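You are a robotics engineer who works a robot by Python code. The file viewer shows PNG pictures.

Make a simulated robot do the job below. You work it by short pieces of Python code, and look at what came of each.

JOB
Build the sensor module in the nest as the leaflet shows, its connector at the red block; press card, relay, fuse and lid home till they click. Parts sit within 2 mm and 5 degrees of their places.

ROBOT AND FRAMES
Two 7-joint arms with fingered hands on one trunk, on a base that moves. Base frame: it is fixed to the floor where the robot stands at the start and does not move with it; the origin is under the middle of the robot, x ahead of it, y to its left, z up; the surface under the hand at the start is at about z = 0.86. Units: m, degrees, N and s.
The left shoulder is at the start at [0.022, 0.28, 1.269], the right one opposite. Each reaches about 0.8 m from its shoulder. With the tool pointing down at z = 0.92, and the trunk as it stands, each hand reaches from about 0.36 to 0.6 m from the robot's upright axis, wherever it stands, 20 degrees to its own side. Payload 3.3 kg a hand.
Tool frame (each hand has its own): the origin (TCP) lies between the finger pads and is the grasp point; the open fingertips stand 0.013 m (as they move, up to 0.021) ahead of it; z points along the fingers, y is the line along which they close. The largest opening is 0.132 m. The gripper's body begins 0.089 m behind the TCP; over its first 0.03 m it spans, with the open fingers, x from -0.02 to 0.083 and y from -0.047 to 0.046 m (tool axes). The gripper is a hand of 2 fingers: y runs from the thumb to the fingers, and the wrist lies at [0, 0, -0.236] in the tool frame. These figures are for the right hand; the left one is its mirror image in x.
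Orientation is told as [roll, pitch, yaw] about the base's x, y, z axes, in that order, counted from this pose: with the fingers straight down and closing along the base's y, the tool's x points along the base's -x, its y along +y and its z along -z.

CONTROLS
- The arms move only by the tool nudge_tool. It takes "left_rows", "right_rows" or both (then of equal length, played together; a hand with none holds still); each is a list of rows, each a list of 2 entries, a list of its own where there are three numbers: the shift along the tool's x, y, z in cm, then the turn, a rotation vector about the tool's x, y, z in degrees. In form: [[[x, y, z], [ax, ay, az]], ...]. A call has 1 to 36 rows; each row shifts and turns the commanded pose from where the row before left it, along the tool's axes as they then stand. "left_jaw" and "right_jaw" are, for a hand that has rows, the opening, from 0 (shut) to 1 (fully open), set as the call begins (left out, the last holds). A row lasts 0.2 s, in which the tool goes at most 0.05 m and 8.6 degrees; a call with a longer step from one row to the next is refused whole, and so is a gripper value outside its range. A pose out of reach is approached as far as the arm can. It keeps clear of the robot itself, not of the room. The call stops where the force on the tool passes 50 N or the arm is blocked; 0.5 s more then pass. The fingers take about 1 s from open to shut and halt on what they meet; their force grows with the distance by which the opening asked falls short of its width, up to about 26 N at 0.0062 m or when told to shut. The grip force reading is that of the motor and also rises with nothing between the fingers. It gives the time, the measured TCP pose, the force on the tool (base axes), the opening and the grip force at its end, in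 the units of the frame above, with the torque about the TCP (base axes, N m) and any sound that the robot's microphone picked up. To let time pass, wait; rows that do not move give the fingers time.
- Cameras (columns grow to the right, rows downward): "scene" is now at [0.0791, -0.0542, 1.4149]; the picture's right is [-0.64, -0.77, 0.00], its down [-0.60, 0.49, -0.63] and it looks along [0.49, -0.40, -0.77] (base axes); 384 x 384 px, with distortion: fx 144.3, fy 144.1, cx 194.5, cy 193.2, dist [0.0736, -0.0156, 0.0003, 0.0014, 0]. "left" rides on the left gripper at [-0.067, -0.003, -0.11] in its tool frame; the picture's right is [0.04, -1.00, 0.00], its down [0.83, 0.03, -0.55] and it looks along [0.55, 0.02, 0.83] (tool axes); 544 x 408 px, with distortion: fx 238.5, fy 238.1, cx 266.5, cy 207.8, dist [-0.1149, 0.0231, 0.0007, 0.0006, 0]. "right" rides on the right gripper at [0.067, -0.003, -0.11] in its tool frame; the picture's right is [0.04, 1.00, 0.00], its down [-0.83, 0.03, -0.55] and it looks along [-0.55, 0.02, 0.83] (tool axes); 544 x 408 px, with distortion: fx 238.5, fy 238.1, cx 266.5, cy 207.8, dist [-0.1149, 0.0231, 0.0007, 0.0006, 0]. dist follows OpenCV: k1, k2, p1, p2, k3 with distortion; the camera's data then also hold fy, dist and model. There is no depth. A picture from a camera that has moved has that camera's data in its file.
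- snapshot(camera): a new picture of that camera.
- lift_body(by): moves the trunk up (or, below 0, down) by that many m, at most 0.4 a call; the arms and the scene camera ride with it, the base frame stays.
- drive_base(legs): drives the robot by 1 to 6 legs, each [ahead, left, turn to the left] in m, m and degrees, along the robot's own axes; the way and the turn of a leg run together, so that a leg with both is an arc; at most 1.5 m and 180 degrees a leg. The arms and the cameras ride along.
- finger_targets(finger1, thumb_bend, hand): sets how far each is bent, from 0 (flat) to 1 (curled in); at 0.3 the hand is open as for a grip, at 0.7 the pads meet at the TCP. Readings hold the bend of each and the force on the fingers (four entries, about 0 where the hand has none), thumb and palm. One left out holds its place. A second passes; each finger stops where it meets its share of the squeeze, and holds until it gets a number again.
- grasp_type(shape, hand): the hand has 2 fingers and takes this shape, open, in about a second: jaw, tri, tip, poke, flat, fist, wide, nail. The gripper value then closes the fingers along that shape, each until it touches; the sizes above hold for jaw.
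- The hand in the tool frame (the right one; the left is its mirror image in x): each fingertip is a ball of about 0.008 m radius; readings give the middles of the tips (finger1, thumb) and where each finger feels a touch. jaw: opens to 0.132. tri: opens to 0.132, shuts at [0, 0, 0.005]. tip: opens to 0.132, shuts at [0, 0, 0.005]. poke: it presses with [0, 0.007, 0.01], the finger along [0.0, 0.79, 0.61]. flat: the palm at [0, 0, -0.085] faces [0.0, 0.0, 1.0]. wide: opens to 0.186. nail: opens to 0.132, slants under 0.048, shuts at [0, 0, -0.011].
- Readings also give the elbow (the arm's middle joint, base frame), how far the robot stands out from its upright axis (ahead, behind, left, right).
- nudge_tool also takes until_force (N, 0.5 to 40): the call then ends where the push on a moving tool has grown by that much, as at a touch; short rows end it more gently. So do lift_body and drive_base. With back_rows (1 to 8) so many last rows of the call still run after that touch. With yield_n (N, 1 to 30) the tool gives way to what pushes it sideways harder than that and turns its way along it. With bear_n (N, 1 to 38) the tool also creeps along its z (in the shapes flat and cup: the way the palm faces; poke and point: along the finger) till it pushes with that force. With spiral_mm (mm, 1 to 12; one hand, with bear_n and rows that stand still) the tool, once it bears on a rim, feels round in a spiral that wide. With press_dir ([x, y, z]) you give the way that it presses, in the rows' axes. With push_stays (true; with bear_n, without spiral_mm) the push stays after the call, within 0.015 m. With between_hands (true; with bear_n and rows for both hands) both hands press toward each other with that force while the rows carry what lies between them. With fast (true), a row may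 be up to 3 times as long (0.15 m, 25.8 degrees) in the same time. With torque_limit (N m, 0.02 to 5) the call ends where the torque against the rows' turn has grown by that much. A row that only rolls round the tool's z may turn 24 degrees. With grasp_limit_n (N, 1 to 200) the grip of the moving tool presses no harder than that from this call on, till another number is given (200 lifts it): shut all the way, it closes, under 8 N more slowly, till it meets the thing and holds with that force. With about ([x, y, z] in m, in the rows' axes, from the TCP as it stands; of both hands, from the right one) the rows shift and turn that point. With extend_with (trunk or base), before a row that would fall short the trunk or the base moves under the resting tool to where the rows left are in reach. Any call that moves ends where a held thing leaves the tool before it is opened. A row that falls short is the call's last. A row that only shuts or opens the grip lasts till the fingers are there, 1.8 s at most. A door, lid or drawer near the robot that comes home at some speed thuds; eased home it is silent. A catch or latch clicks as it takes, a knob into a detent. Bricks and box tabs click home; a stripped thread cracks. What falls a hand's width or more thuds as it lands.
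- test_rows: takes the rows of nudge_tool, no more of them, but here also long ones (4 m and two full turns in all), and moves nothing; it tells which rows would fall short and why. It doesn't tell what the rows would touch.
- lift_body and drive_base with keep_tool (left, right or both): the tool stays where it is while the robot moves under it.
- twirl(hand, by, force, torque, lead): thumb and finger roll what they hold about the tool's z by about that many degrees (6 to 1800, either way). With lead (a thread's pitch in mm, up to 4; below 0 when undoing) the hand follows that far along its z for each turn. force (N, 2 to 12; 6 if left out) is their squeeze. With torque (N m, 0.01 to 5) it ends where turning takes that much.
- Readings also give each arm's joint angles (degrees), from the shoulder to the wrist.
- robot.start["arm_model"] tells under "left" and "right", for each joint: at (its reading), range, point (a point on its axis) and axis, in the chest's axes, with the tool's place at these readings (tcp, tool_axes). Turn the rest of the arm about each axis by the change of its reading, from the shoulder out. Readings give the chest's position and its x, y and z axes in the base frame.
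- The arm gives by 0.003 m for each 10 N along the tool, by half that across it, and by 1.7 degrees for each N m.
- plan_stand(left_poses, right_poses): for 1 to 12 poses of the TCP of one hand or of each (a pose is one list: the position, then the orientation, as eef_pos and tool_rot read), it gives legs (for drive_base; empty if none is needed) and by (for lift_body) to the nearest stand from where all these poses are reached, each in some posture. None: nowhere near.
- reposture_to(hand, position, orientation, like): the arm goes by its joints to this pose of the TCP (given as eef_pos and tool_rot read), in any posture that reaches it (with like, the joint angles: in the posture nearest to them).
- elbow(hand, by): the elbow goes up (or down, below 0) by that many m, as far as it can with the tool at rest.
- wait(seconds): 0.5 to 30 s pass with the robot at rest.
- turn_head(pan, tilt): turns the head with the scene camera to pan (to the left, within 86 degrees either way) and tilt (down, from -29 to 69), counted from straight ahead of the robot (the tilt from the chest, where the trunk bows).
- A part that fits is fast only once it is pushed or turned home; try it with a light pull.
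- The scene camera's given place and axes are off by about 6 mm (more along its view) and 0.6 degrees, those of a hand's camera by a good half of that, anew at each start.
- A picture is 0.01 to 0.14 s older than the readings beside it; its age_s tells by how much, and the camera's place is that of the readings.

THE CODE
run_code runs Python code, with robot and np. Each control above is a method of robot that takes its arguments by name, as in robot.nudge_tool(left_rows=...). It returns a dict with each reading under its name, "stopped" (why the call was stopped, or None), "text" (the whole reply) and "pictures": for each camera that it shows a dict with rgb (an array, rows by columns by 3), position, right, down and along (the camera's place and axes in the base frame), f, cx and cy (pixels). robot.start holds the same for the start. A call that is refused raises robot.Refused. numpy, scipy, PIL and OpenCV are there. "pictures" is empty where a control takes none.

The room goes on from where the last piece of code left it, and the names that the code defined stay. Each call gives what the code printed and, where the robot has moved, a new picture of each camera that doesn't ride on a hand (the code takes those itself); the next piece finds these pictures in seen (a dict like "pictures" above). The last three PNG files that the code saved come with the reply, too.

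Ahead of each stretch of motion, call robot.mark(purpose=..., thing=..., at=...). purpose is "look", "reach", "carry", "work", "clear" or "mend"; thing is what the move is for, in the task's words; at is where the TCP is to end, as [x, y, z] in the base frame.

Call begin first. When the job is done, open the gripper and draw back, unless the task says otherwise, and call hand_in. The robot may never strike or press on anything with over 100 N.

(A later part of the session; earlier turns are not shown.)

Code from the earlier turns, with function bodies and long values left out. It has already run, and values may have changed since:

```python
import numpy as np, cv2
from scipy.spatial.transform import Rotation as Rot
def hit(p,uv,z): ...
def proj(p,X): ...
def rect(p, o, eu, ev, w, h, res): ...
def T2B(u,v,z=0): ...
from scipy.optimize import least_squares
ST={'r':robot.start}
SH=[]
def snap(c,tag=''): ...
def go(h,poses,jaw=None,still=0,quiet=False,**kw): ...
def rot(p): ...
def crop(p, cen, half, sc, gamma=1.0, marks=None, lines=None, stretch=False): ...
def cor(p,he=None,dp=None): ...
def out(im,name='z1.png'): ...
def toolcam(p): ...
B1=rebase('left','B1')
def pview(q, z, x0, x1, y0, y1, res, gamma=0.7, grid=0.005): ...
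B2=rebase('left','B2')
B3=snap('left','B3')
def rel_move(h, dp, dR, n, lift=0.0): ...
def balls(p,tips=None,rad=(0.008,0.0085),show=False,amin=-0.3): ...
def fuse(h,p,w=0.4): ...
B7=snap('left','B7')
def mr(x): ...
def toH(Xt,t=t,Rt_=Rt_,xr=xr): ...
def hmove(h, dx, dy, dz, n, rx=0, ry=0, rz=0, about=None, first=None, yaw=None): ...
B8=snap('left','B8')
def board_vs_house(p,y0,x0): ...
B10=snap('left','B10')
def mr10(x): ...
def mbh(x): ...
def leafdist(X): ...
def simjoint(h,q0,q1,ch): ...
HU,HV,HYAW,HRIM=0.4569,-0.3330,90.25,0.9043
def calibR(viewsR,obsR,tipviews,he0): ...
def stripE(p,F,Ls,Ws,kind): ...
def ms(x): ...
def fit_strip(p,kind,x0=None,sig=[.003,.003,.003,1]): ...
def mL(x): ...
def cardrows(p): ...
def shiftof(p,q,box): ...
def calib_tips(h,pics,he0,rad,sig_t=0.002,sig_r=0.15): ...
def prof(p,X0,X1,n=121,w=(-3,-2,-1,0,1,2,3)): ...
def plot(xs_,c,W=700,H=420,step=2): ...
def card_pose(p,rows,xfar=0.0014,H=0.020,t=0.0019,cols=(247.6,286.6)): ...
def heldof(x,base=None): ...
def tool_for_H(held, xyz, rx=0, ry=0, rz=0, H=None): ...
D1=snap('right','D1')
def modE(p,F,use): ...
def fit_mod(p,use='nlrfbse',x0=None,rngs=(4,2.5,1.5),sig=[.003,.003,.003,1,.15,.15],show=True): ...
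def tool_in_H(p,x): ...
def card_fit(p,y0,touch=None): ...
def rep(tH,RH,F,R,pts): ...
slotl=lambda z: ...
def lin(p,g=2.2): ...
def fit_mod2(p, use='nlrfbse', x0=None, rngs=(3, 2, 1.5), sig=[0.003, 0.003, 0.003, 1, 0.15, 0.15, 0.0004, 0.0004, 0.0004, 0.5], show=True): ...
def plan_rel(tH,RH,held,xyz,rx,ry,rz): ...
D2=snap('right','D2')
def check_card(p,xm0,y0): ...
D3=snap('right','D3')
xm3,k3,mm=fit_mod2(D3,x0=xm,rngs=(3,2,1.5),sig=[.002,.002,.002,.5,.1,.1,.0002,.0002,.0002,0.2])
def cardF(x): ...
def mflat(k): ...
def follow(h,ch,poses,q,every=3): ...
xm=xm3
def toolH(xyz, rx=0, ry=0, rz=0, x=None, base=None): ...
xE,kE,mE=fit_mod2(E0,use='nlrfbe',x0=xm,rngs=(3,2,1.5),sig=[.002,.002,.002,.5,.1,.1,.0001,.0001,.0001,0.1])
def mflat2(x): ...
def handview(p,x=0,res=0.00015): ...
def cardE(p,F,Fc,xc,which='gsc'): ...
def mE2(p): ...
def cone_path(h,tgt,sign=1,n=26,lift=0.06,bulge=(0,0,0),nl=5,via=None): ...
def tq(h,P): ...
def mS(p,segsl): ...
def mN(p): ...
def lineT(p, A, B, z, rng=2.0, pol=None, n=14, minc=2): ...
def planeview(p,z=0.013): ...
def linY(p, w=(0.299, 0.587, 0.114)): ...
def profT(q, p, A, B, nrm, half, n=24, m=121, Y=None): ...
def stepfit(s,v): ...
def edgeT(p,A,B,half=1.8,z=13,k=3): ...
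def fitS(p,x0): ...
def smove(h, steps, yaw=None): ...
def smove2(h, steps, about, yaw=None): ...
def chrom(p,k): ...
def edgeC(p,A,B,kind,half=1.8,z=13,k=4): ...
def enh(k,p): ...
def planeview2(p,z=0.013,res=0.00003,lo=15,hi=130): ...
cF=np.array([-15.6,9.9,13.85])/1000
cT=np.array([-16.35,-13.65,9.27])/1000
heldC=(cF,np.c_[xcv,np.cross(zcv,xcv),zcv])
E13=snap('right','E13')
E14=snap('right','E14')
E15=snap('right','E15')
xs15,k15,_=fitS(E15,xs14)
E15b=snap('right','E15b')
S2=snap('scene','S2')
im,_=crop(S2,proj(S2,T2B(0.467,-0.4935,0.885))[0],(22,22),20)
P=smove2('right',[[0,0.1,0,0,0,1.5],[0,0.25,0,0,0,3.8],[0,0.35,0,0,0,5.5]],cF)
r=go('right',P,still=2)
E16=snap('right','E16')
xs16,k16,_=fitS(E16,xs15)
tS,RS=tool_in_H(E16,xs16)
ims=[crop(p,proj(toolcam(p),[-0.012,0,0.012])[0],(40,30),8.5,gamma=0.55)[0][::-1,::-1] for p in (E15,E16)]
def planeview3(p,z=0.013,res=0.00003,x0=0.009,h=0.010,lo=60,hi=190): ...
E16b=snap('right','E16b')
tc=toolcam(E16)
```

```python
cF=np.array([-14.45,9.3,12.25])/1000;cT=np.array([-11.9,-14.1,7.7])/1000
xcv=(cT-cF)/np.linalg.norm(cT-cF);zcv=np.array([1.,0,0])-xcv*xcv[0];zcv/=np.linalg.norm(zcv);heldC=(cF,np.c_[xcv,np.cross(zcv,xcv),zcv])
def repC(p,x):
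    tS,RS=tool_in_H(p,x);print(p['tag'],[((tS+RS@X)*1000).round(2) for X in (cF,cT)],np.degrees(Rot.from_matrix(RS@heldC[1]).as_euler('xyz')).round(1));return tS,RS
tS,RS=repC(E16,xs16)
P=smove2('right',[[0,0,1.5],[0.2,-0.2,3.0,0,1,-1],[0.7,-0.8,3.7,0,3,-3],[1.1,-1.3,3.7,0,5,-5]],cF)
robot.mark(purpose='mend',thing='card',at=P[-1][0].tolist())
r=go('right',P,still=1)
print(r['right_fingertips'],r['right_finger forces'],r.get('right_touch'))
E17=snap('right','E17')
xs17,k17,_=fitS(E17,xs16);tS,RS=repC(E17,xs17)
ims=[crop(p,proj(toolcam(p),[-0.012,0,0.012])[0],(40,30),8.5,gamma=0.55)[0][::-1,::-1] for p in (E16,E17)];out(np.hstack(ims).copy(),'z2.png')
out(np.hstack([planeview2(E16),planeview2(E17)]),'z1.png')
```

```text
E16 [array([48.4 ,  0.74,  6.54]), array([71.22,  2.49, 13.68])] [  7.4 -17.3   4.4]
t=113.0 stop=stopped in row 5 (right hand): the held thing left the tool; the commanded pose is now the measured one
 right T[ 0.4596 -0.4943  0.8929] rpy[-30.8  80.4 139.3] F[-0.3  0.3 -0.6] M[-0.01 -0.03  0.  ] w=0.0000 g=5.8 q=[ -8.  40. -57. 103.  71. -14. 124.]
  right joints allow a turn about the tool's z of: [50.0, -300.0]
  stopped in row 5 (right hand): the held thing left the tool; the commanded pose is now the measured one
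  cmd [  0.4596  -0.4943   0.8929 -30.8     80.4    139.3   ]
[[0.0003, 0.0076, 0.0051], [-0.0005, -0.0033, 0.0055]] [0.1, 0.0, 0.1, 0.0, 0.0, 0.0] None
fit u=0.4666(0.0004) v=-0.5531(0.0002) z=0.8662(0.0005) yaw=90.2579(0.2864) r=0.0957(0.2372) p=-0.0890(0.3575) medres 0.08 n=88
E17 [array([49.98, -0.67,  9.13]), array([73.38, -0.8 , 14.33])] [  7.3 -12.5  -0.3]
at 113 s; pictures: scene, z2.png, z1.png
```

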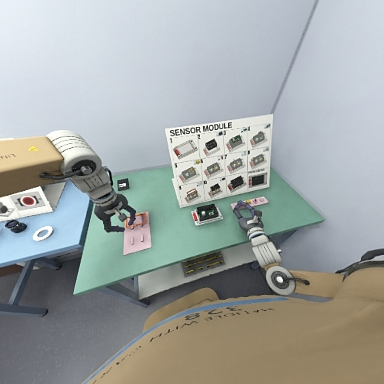

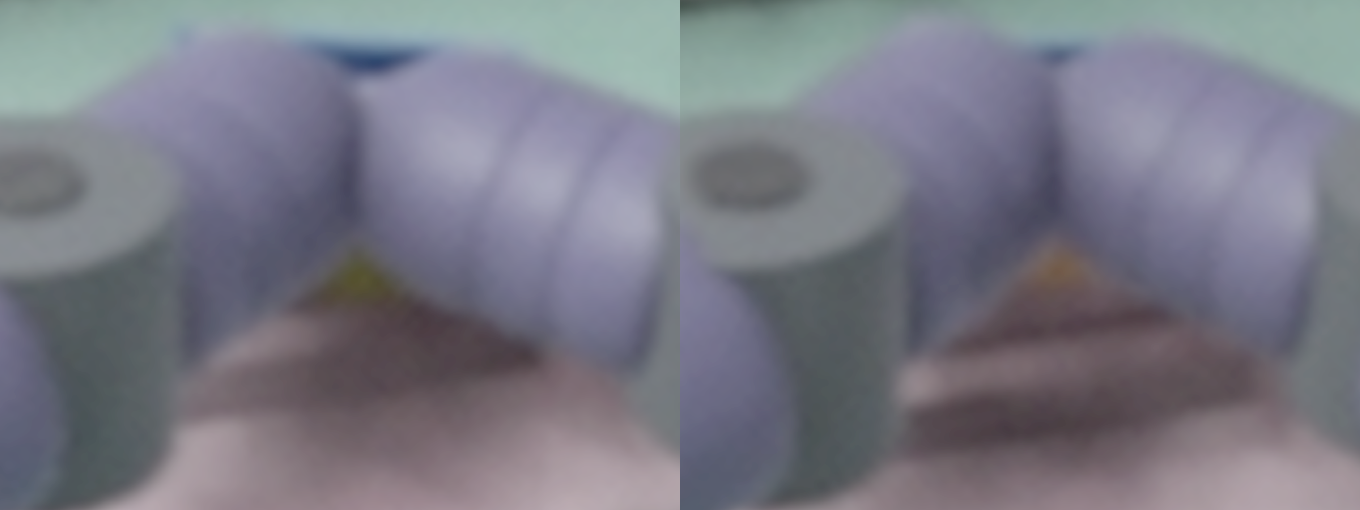

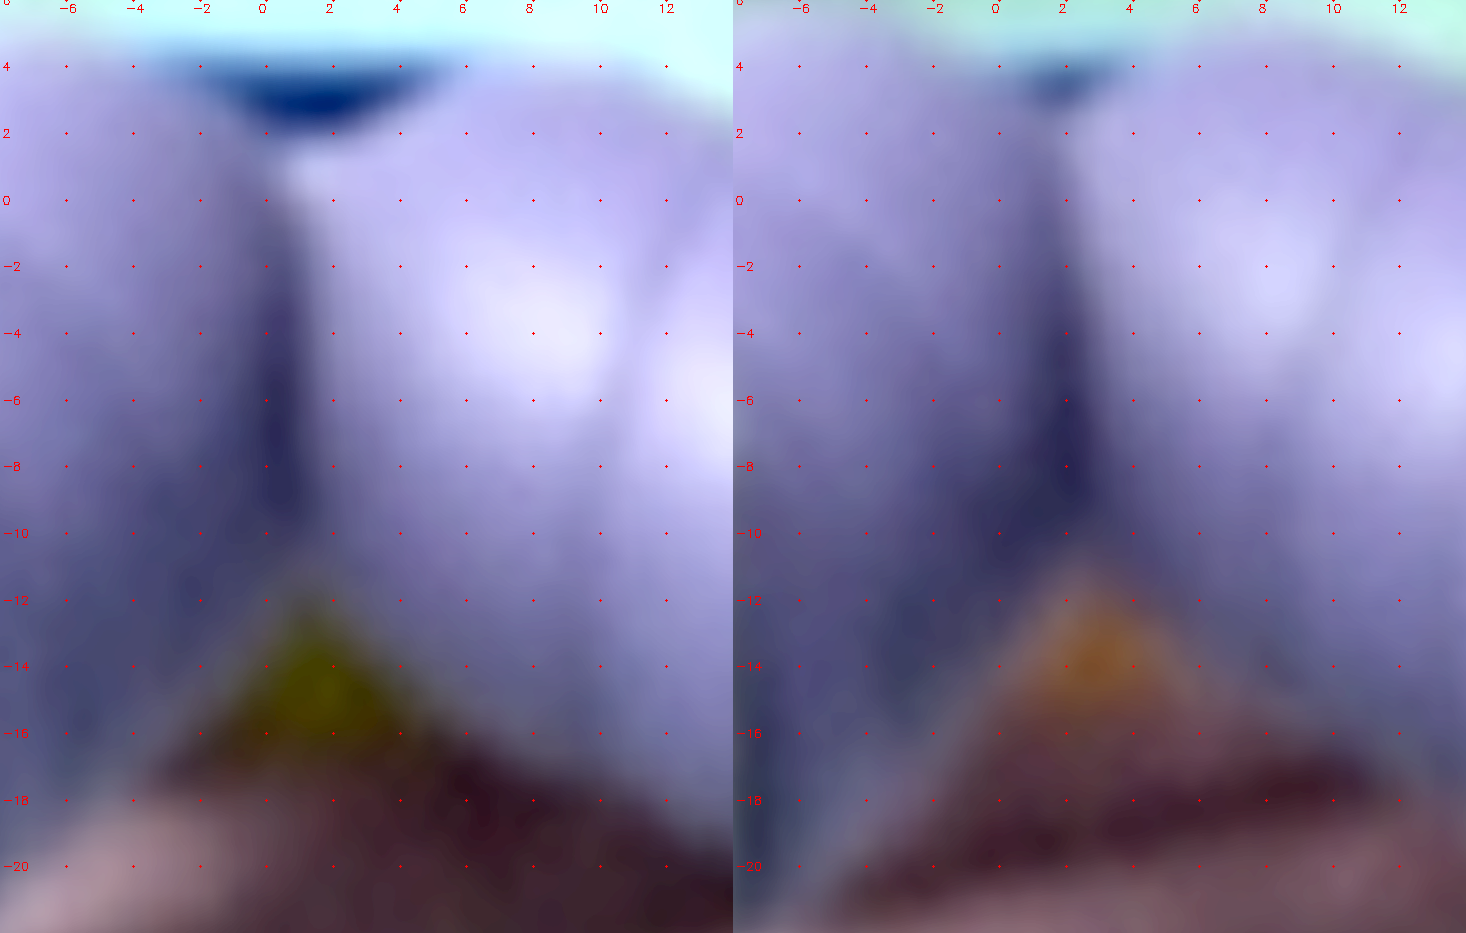

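```python
E18=snap('right','E18');S3=snap('scene','S3')
ims=[crop(p,proj(toolcam(p),[-0.012,0,0.012])[0],(40,30),8.5,gamma=0.55)[0][::-1,::-1] for p in (E17,E18)];out(np.hstack(ims).copy(),'z1.png')
im,_=crop(S3,proj(S3,T2B(0.467,-0.4935,0.885))[0],(22,22),20);out(im[::-1,::-1].copy(),'z2.png')
for uv in ([-0.0145,0.0025,0.013],[0.0045,0.002,0.013]):
    px=proj(toolcam(E18),uv)
    for z in (0.0,0.003,0.007,0.009): print(uv,z,(hit(k17,px,z)[0]*1000).round(1))
```

```text
[-0.0145, 0.0025, 0.013] 0.0 [ 54.9 -13.2   0. ]
[-0.0145, 0.0025, 0.013] 0.003 [55.4 -9.9  3. ]
[-0.0145, 0.0025, 0.013] 0.007 [56.1 -5.5  7. ]
[-0.0145, 0.0025, 0.013] 0.009 [56.4 -3.2  9. ]
[0.0045, 0.002, 0.013] 0.0 [ 48.2 -44.7   0. ]
[0.0045, 0.002, 0.013] 0.003 [ 48.9 -40.6   3. ]
[0.0045, 0.002, 0.013] 0.007 [ 49.9 -35.    7. ]
[0.0045, 0.002, 0.013] 0.009 [ 50.4 -32.2   9. ]
at 113 s; pictures: z1.png, z2.png
```

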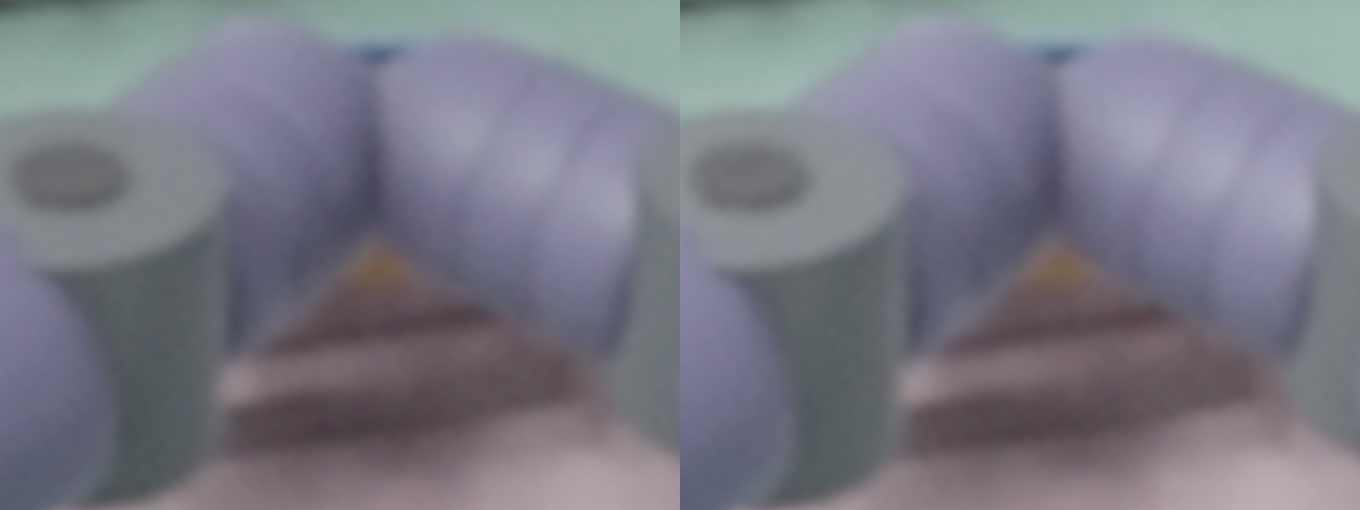

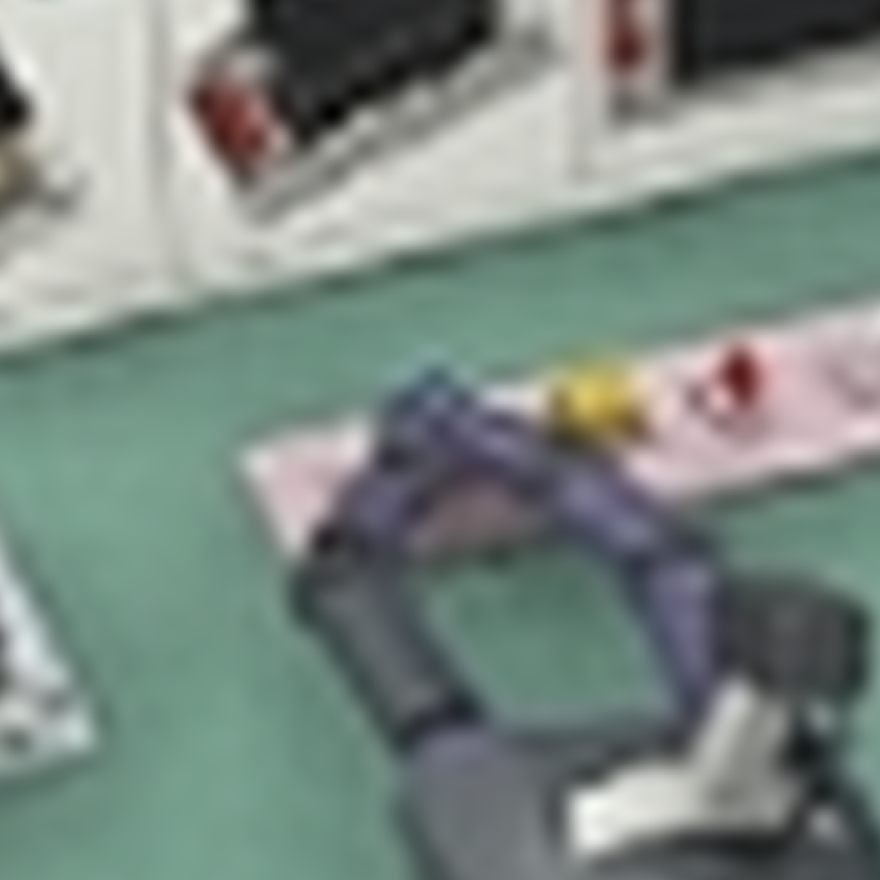

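```python
fuse('right',E18,w=0.35)
P=smove2('right',[[0,3,1,0,1.5,0],[0,8,4,0,3.5,0],[0,12,8,0,5,0]],cF)
robot.mark(purpose='mend',thing='card',at=P[-1][0].tolist())
r=go('right',P,jaw=0.034/0.132,still=2,grasp_limit_n=3)
E19=snap('right','E19')
xs19,k19,_=fitS(E19,xs17)
im,_=crop(E19,proj(k19,[0.06,-0.015,0.005])[0],(60,42),11,gamma=0.7);out(im[::-1,::-1].copy(),'z2.png')
```

```text
act [0.4593, -0.494, 0.8927, -30.9179, 80.3369, 139.19] diff [-0.3, 0.2, -0.2, -0.1, -0.1, -0.1]
t=114.2 stop=None
 right T[ 0.4486 -0.493   0.9007] rpy[  0.6  82.8 170.4] F[ 0.3 -0.   0.8] M[-0.01  0.01  0.01] w=0.0334 g=0.1 q=[-12.  38. -52. 105.  70. -11. 115.]
  left_mean force: [-0.07, -0.31, 0.2]
  right_mean force: [-0.09, 0.21, 0.64]
  right joints allow a turn about the tool's z of: [60.0, -290.0]
  cmd [  0.4473  -0.4927   0.8998  -0.2403  82.5994 169.5495]
fit u=0.4663(0.0005) v=-0.5545(0.0002) z=0.8665(0.0006) yaw=90.2114(0.3138) r=0.0581(0.2610) p=-0.0979(0.3651) medres 0.13 n=79
at 114 s; pictures: scene, z2.png
```

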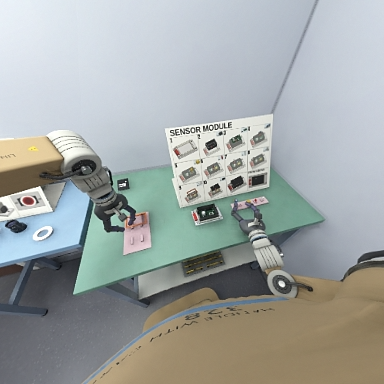

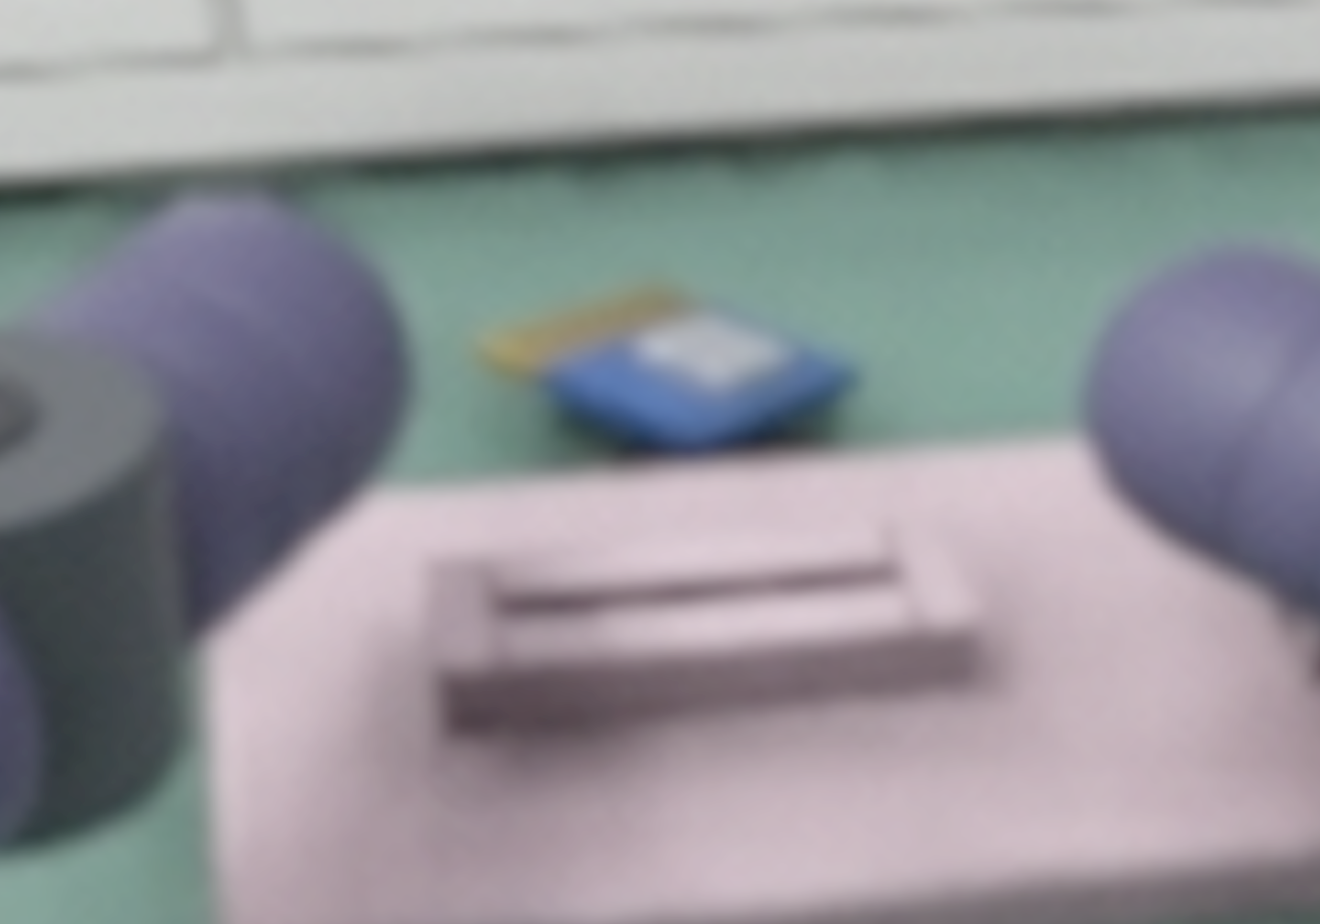

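```python
xD1,kD1,_=fit_mod2(D1,x0=xm,rngs=(3,2,1.5),sig=[.002,.002,.002,.5,.1,.1,.0002,.0002,.0002,0.2])
def sv(k,x0,x1,y0,y1,z,res=0.00004,lo=8,hi=70):
    im=rect(k,[x1,y0,z],[-1,0,0],[0,1,0],x1-x0,y1-y0,res).astype(float);im=(np.clip((im-lo)/(hi-lo),0,1)**0.8*255).astype(np.uint8).copy()
    for x in np.arange(np.ceil(x0*500)*2,x1*1000,2):
        cv2.putText(im,'%d'%x,(int((x1-x/1000)/res)-8,10),0,0.35,(255,0,0),1)
    for y in np.arange(np.ceil(y0*500)*2,y1*1000,2):
        cv2.putText(im,'%d'%y,(2,int((y/1000-y0)/res)+4),0,0.35,(255,0,0),1);cv2.line(im,(25,int((y/1000-y0)/res)),(45,int((y/1000-y0)/res)),(255,0,0),1)
    return im
Ds=[D2,D3];Da=dict(k3);Da['rgb']=np.mean([p['rgb'].astype(float) for p in Ds],0).round().astype(np.uint8)
out(np.vstack([sv(k,-0.032,0.006,-0.021,-0.007,-0.0155) for k in (kD1,Da,kE)]),'z1.png')
print([(p['tag'],p['cam']) for p in SH if p['tag'][:1] in 'AB'])
for k,p in ((kD1,D1),(k3,D3),(k3,D2)):
    s,v=profT(k,p,np.array([-0.020,-0.014,-0.0155]),np.array([-0.006,-0.014,-0.0155]),[0,1,0],0.007,m=29);print((v**(1/2.2)*255).round())
print(s*1000-14)
ims=[]
for p in (B2,B3,B7,B8):
    ims.append(cv2.resize(np.ascontiguousarray(rot(p)),(544,408)))
out(np.vstack([np.hstack(ims[:2]),np.hstack(ims[2:])]),'z2.png')
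```

```text
fit u=0.4565(0.0001) v=-0.3345(0.0001) z=0.9036(0.0002) yaw=90.2824(0.1360) roll=-0.9655(0.1919) pitch=-0.0244(0.1756) bx=-0.0000(0.0001) by=0.0006(0.0001) bz=0.0012(0.0003) byaw=-0.3911(0.2243) medres 0.11 n=138
[('A0', 'left'), ('A0', 'scene'), ('A1', 'left'), ('A2', 'left'), ('', 'left'), ('A3', 'left'), ('A4', 'left'), ('A4', 'left'), ('A5', 'left'), ('A6', 'left'), ('A7', 'left'), ('A8', 'left'), ('A9', 'left'), ('B1', 'left'), ('B2', 'left'), ('B3', 'left'), ('B3b', 'left'), ('B4', 'left'), ('B5', 'left'), ('B6', 'left'), ('B7', 'left'), ('B8', 'left'), ('B9', 'left'), ('B10', 'left')]
[141. 133. 130. 127. 121. 111.  99.  86.  71.  55.  38.  24.  21.  27.  34.  39.  40.  37.  35.  36.  34.  27.  21.  22.  32.  42.  48.  49.  49.]
[39. 40. 41. 42. 43. 39. 31. 26. 28. 32. 33. 30. 29. 31. 35. 41. 45. 46. 43. 40. 36. 32. 30. 29. 32. 38. 44. 46. 47.]
[38. 39. 40. 41. 41. 38. 30. 25. 27. 31. 32. 30. 28. 29. 34. 39. 43. 44. 41. 38. 35. 31. 28. 27. 30. 37. 43. 45. 44.]
[-21.  -20.5 -20.  -19.5 -19.  -18.5 -18.  -17.5 -17.  -16.5 -16.  -15.5 -15.  -14.5 -14.  -13.5 -13.  -12.5 -12.  -11.5 -11.  -10.5 -10.   -9.5  -9.   -8.5  -8.   -7.5
  -7. ]
at 114 s; pictures: z1.png, z2.png
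```

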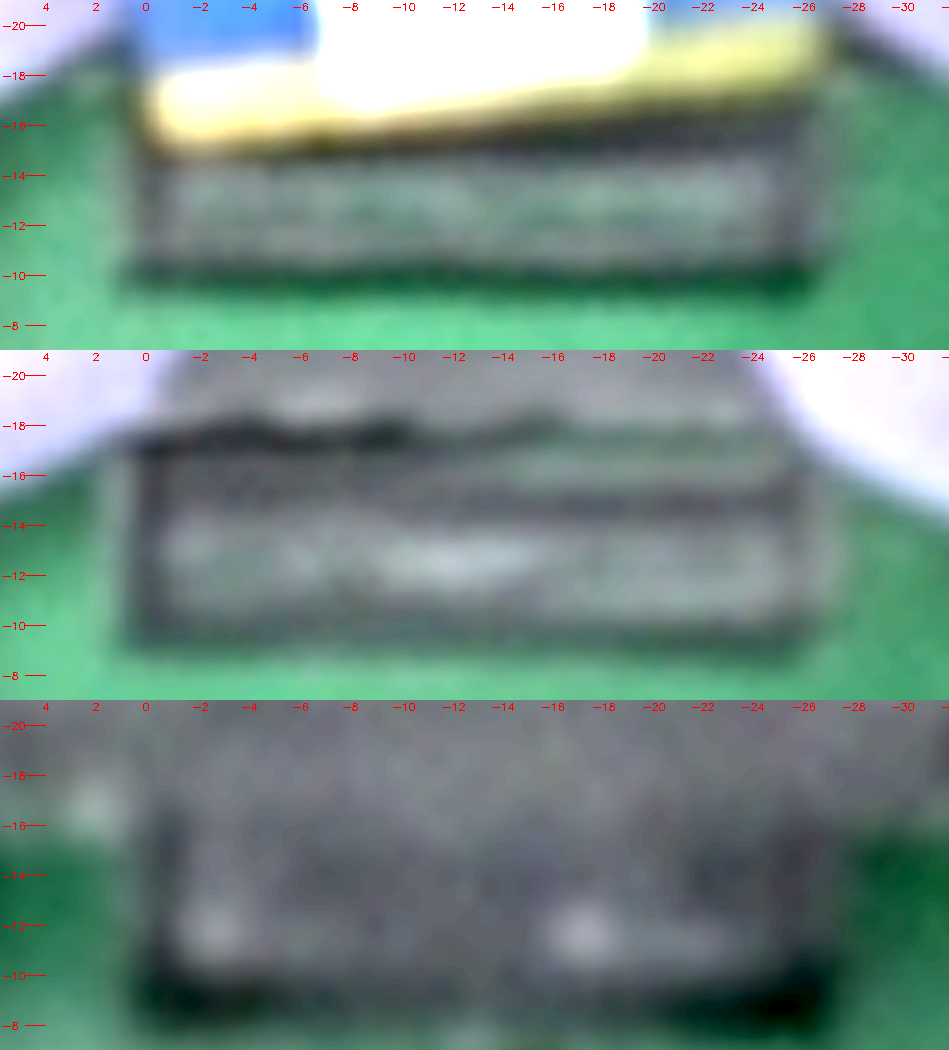

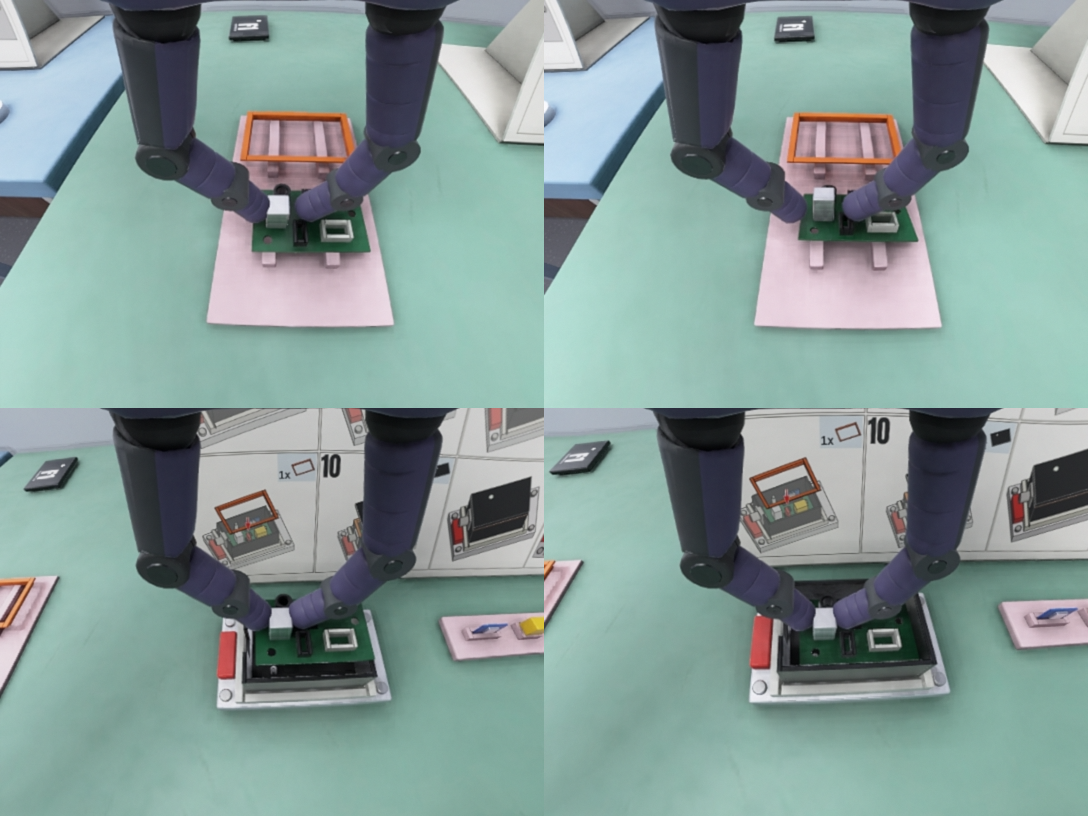

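```python
def sv2(p,k,x0,x1,y0,y1,z,res=0.00004,g=1.0):
    return pview(k,z,x0,x1,y0,y1,res,gamma=g,grid=0.002)
x10,k10_,_=fit_mod2(B10,x0=xm,use='nlrfbse',rngs=(4,2.5,1.5),sig=[.003,.003,.003,1,.2,.2,.0002,.0002,.0002,0.2])
print(k10_['position']*1000,kD1['position']*1000)
a_=sv2(D1,kD1,-0.030,-0.005,0.001,0.020,-0.0153);b_=sv2(B10,k10_,-0.030,-0.005,0.001,0.020,-0.0153)
c_=crop(B2,(272-(337-272),204-(231-204)),(24,18),13,gamma=1)[0];d_=crop(B8,(544-(884-544),408-(640-408)),(24,18),13,gamma=1)[0]
W=min(a_.shape[1],c_.shape[1]);out(np.vstack([np.hstack([a_[:,:W],b_[:,:W]]),np.hstack([c_[:,:W],d_[:,:W]])]),'z1.png')
out(crop(B10,proj(cor(B10),T2B(HU,HV,0.890))[0],(70,48),9.5,gamma=0.5)[0],'z2.png')
out(crop(B1,proj(cor(B1),T2B(0.445,-0.03,0.88))[0],(70,48),9.5,gamma=0.5)[0],'z3.png')
```

```text
fit u=0.4565(0.0001) v=-0.3323(0.0001) z=0.9045(0.0003) yaw=90.2790(0.1938) roll=-0.8085(0.4095) pitch=-0.0687(0.3132) bx=0.0001(0.0001) by=0.0009(0.0002) bz=0.0010(0.0003) byaw=-0.5916(0.3023) medres 0.07 n=104
[ 20.56615889  58.11275782 140.46168506] [  9.03369454  33.465524   129.23609981]
at 114 s; pictures: z1.png, z2.png, z3.png
```

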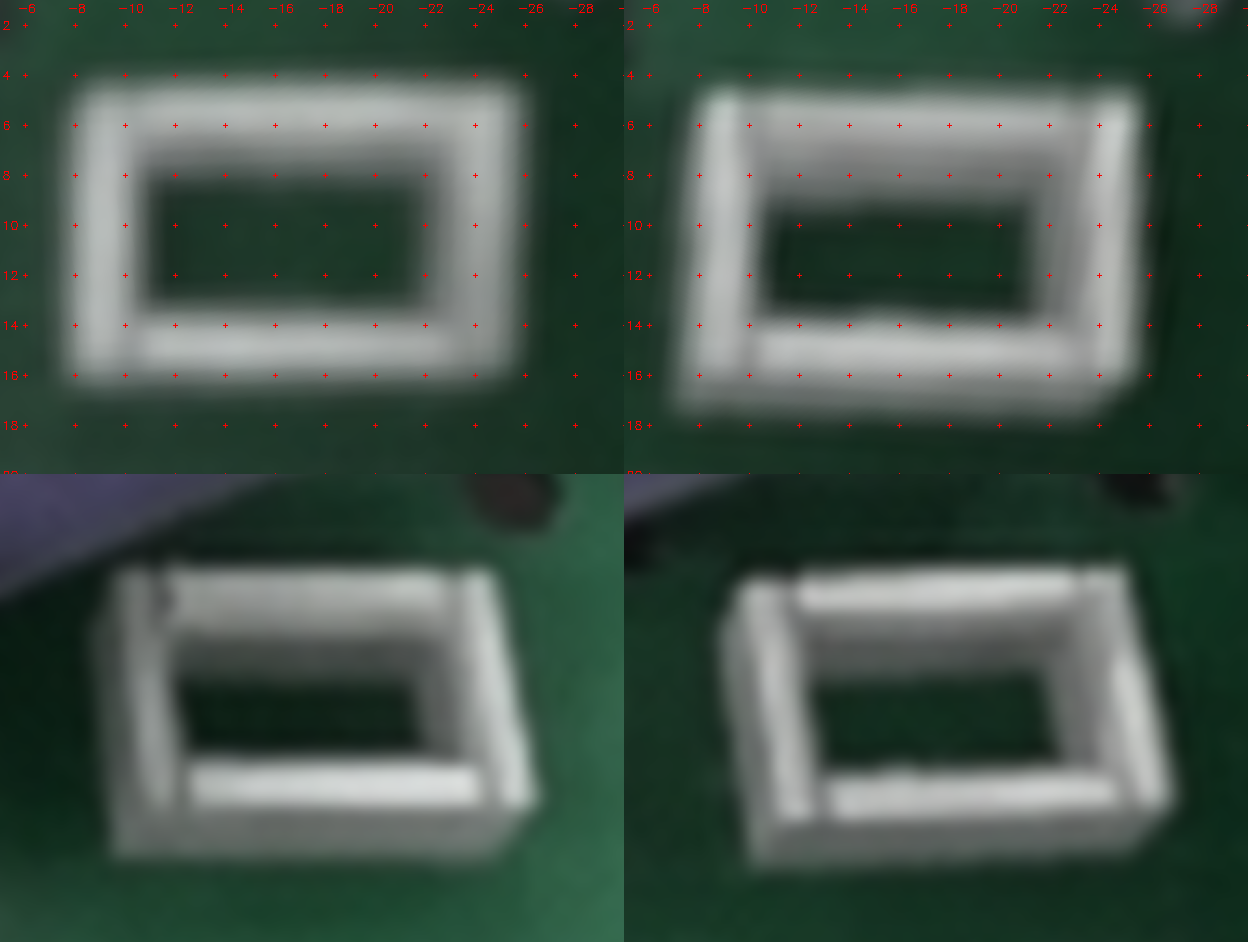

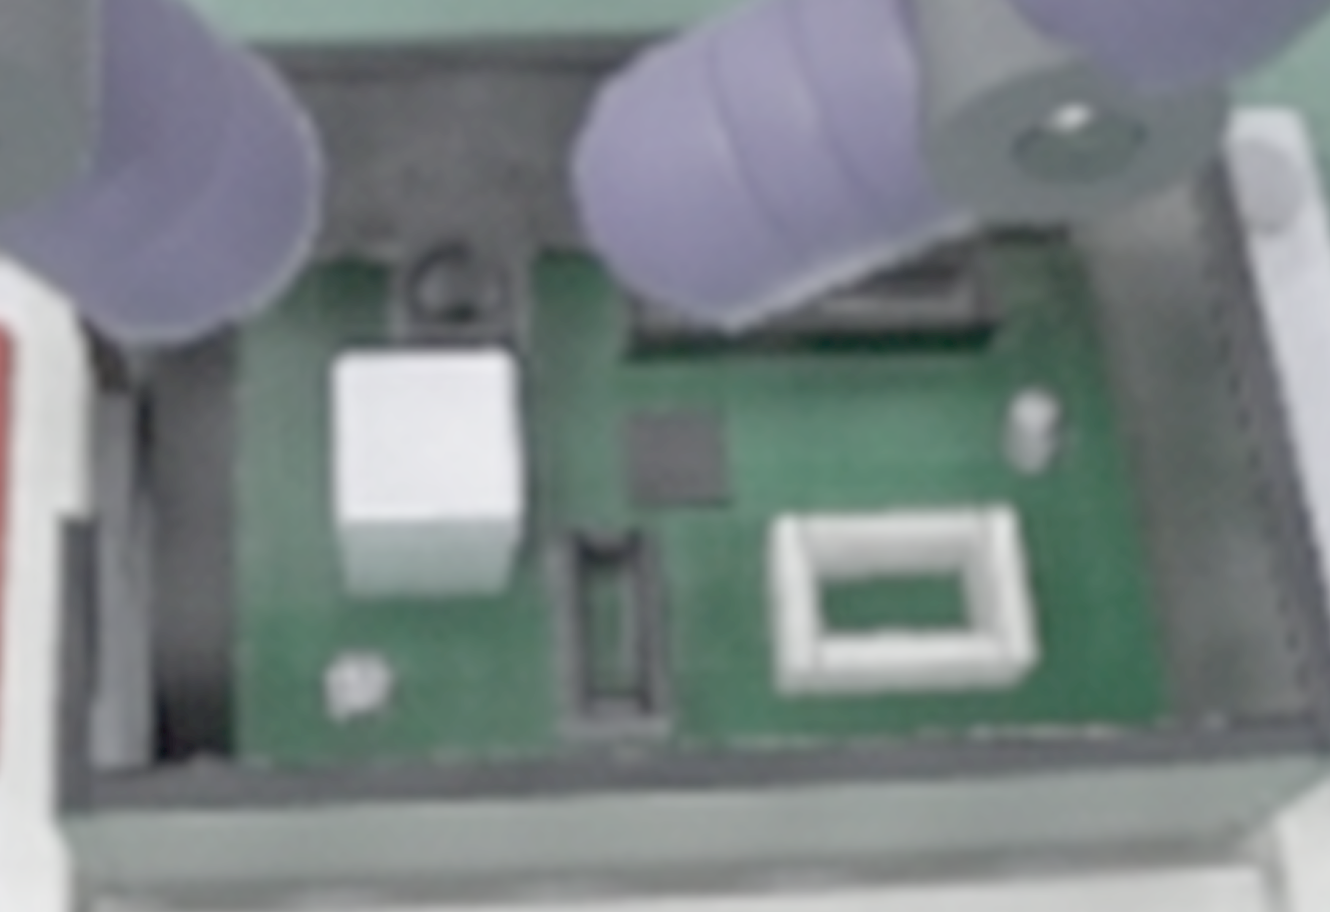

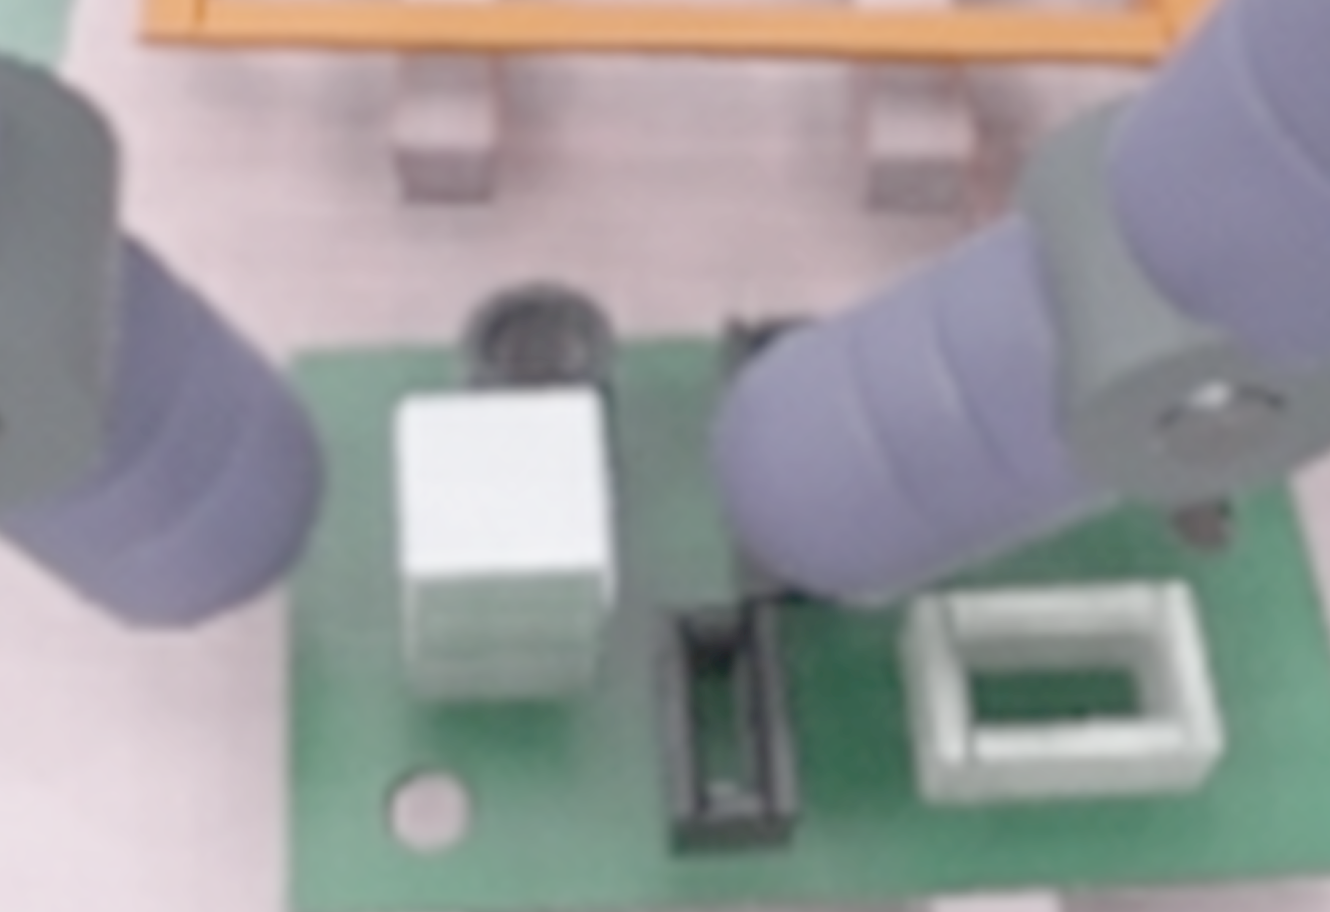

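```python
xs19,k19,_=fitS(E19,xs17)
out(pview(k19,-0.0003,0.02,0.10,-0.075,0.0,0.00008,gamma=0.8),'z1.png')
def flatE(k,bl=0.0001,h=0.0018):
    def m(x):
        F,_=cardF(x);a=0.012+bl;b=0.010+bl;c=0.005;y0=-0.0008;y1=0.0072
        return [(k,F([a,-b,0]),F([-a,-b,0])),(k,F([a,b,0]),F([-a,b,0])),(k,F([a,-b,0]),F([a,b,0])),(k,F([-a,-b,0]),F([-a,b,0])),(k,F([a,-0.004,0]),F([-a,-0.004,0])),
                (k,F([c,y0,h]),F([-c,y0,h])),(k,F([c,y0,h]),F([c,y1,h])),(k,F([-c,y0,h]),F([-c,y1,h])),(k,F([c,y1,h]),F([-c,y1,h]))]
    return m
_,bk=crop(E19,proj(k19,[0.06,-0.015,0.005])[0],(60,42),11)
pts=[(480,345),(660,282),(858,368),(690,428)]
X=np.array([hit(k19,np.array(bk(1320-u,924-v)),-0.0003)[0] for u,v in pts]);print((X*1000).round(1),np.linalg.norm(X-np.roll(X,1,0),axis=1)*1000)
print((hit(k19,np.array([bk(1320-300,924-178),bk(1320-1000,924-122)]),-0.0042)*1000).round(1))
```

```text
fit u=0.4663(0.0005) v=-0.5545(0.0002) z=0.8665(0.0006) yaw=90.2114(0.3138) r=0.0581(0.2610) p=-0.0979(0.3651) medres 0.13 n=79
[[ 70.  -36.1  -0.3]
 [ 55.9 -42.4  -0.3]
 [ 43.4 -30.1  -0.3]
 [ 56.5 -24.7  -0.3]] [17.68192131 15.3926774  17.53216178 14.17766261]
[[ 81.8 -65.8  -4.2]
 [ 22.8 -67.9  -4.2]]
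at 114 s; pictures: z1.png
```

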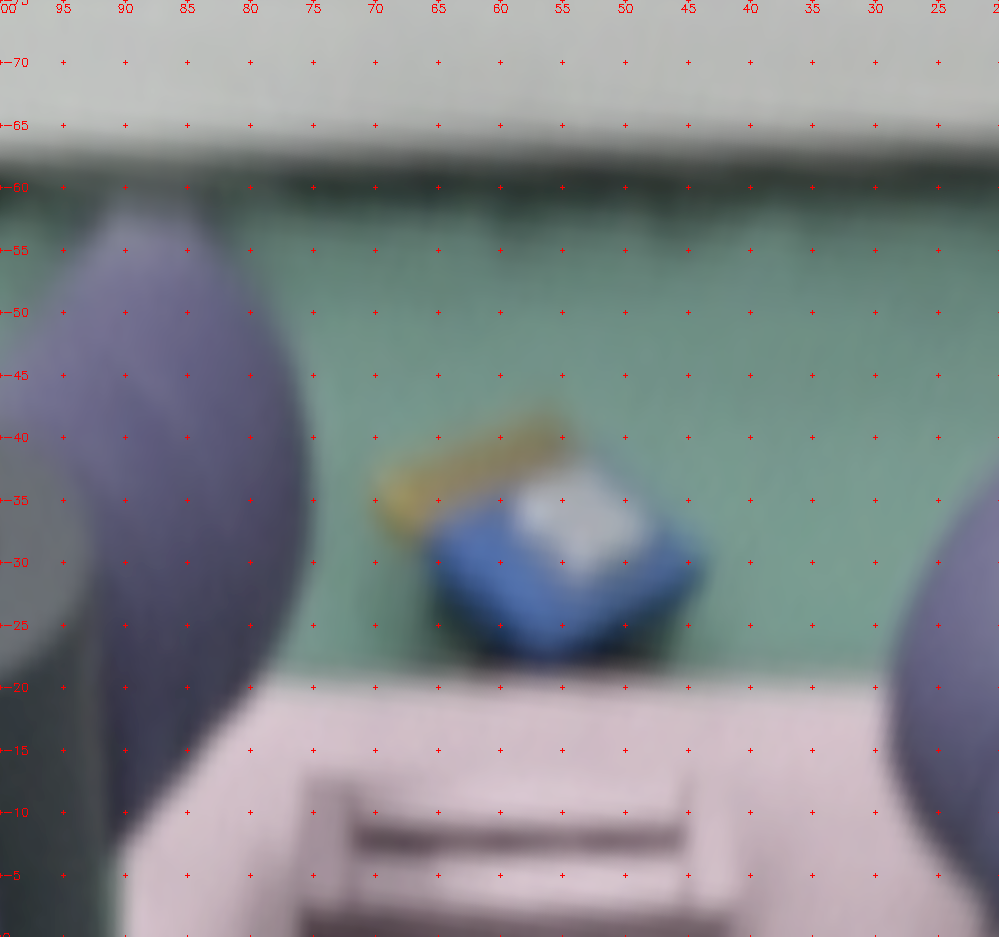

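```python
Es=[snap('right','E20') for _ in range(3)]
E20=dict(Es[0]);E20['rgb']=np.mean([p['rgb'].astype(float) for p in Es],0).round().astype(np.uint8)
k20=dict(k19);k20['rgb']=E20['rgb'];k20.pop('fl',None)
im,bk=crop(E20,proj(k19,[0.057,-0.032,0])[0],(30,22),22,gamma=0.9);out(im[::-1,::-1].copy(),'z1.png')
print(k19['position']*1000,im.shape)
```

```text
[ 82.29988314 116.49128329 112.8564081 ] (968, 1320, 3)
at 114 s; pictures: z1.png
```

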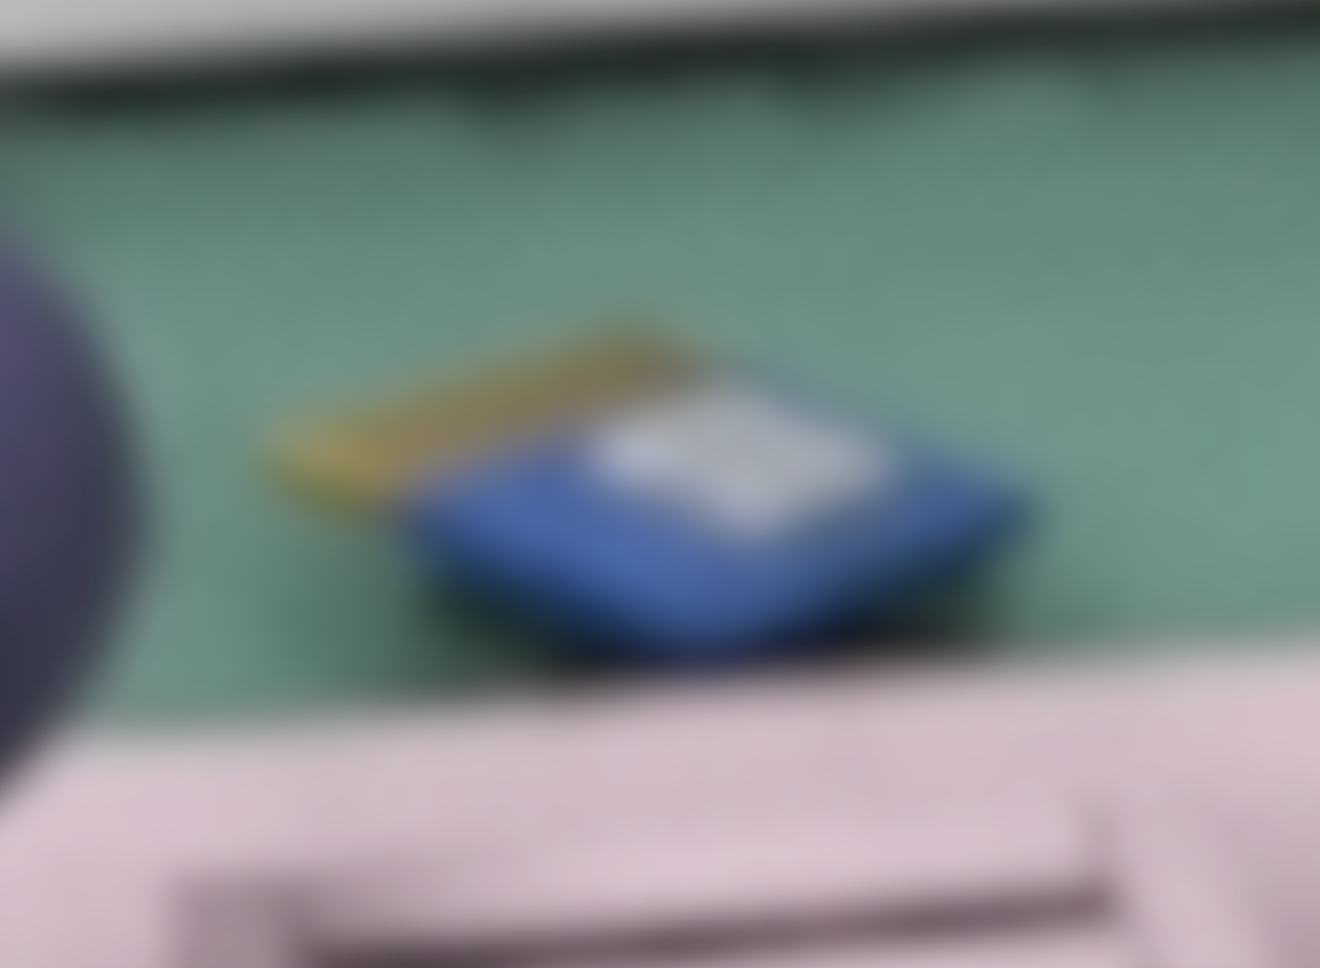

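```python
pts=np.array([bk(1320-u,968-v) for u,v in [(255,435),(630,308),(1045,495),(695,620)]])
M=np.array([[.012,-.01,0],[-.012,-.01,0],[-.012,.01,0],[.012,.01,0]])
for x0 in ([0.057,-0.032,0,10,0,45],[0.057,-0.02,0.01,20,10,45],[0.057,-0.032,0,-30,-30,45]):
    so=least_squares(lambda x:(proj(k19,cardF(x)[0](M))-pts).ravel(),x0,x_scale=[.001]*3+[1]*3)
    F,R=cardF(so.x);print((so.x*[1000,1000,1000,1,1,1]).round(1),so.fun.round(1),'normal',R[:,2].round(2),'\n',(F(M)*1000).round(1))
```

```text
[ 55.3 -40.2  -5.1   1.8 -17.8  44.1] [ 0.  -0.3  0.   0.3 -0.  -0.3 -0.   0.3] normal [-0.2  -0.23  0.95] 
 [[ 70.6 -39.3  -1.7]
 [ 54.1 -55.2  -9.1]
 [ 40.1 -41.   -8.5]
 [ 56.5 -25.1  -1.1]]
[ 55.3 -40.2  -5.1   1.8 -17.8  44.1] [ 0.  -0.3  0.   0.3 -0.  -0.3 -0.   0.3] normal [-0.2  -0.23  0.95] 
 [[ 70.6 -39.3  -1.7]
 [ 54.1 -55.2  -9.1]
 [ 40.1 -41.   -8.5]
 [ 56.5 -25.1  -1.1]]
[ 55.3 -40.2  -5.1   1.8 -17.8  44.1] [ 0.  -0.3  0.   0.3 -0.  -0.3 -0.   0.3] normal [-0.2  -0.23  0.95] 
 [[ 70.6 -39.3  -1.7]
 [ 54.1 -55.2  -9.1]
 [ 40.1 -41.   -8.5]
 [ 56.5 -25.1  -1.1]]
at 114 s; pictures: none, as the robot has not moved
```

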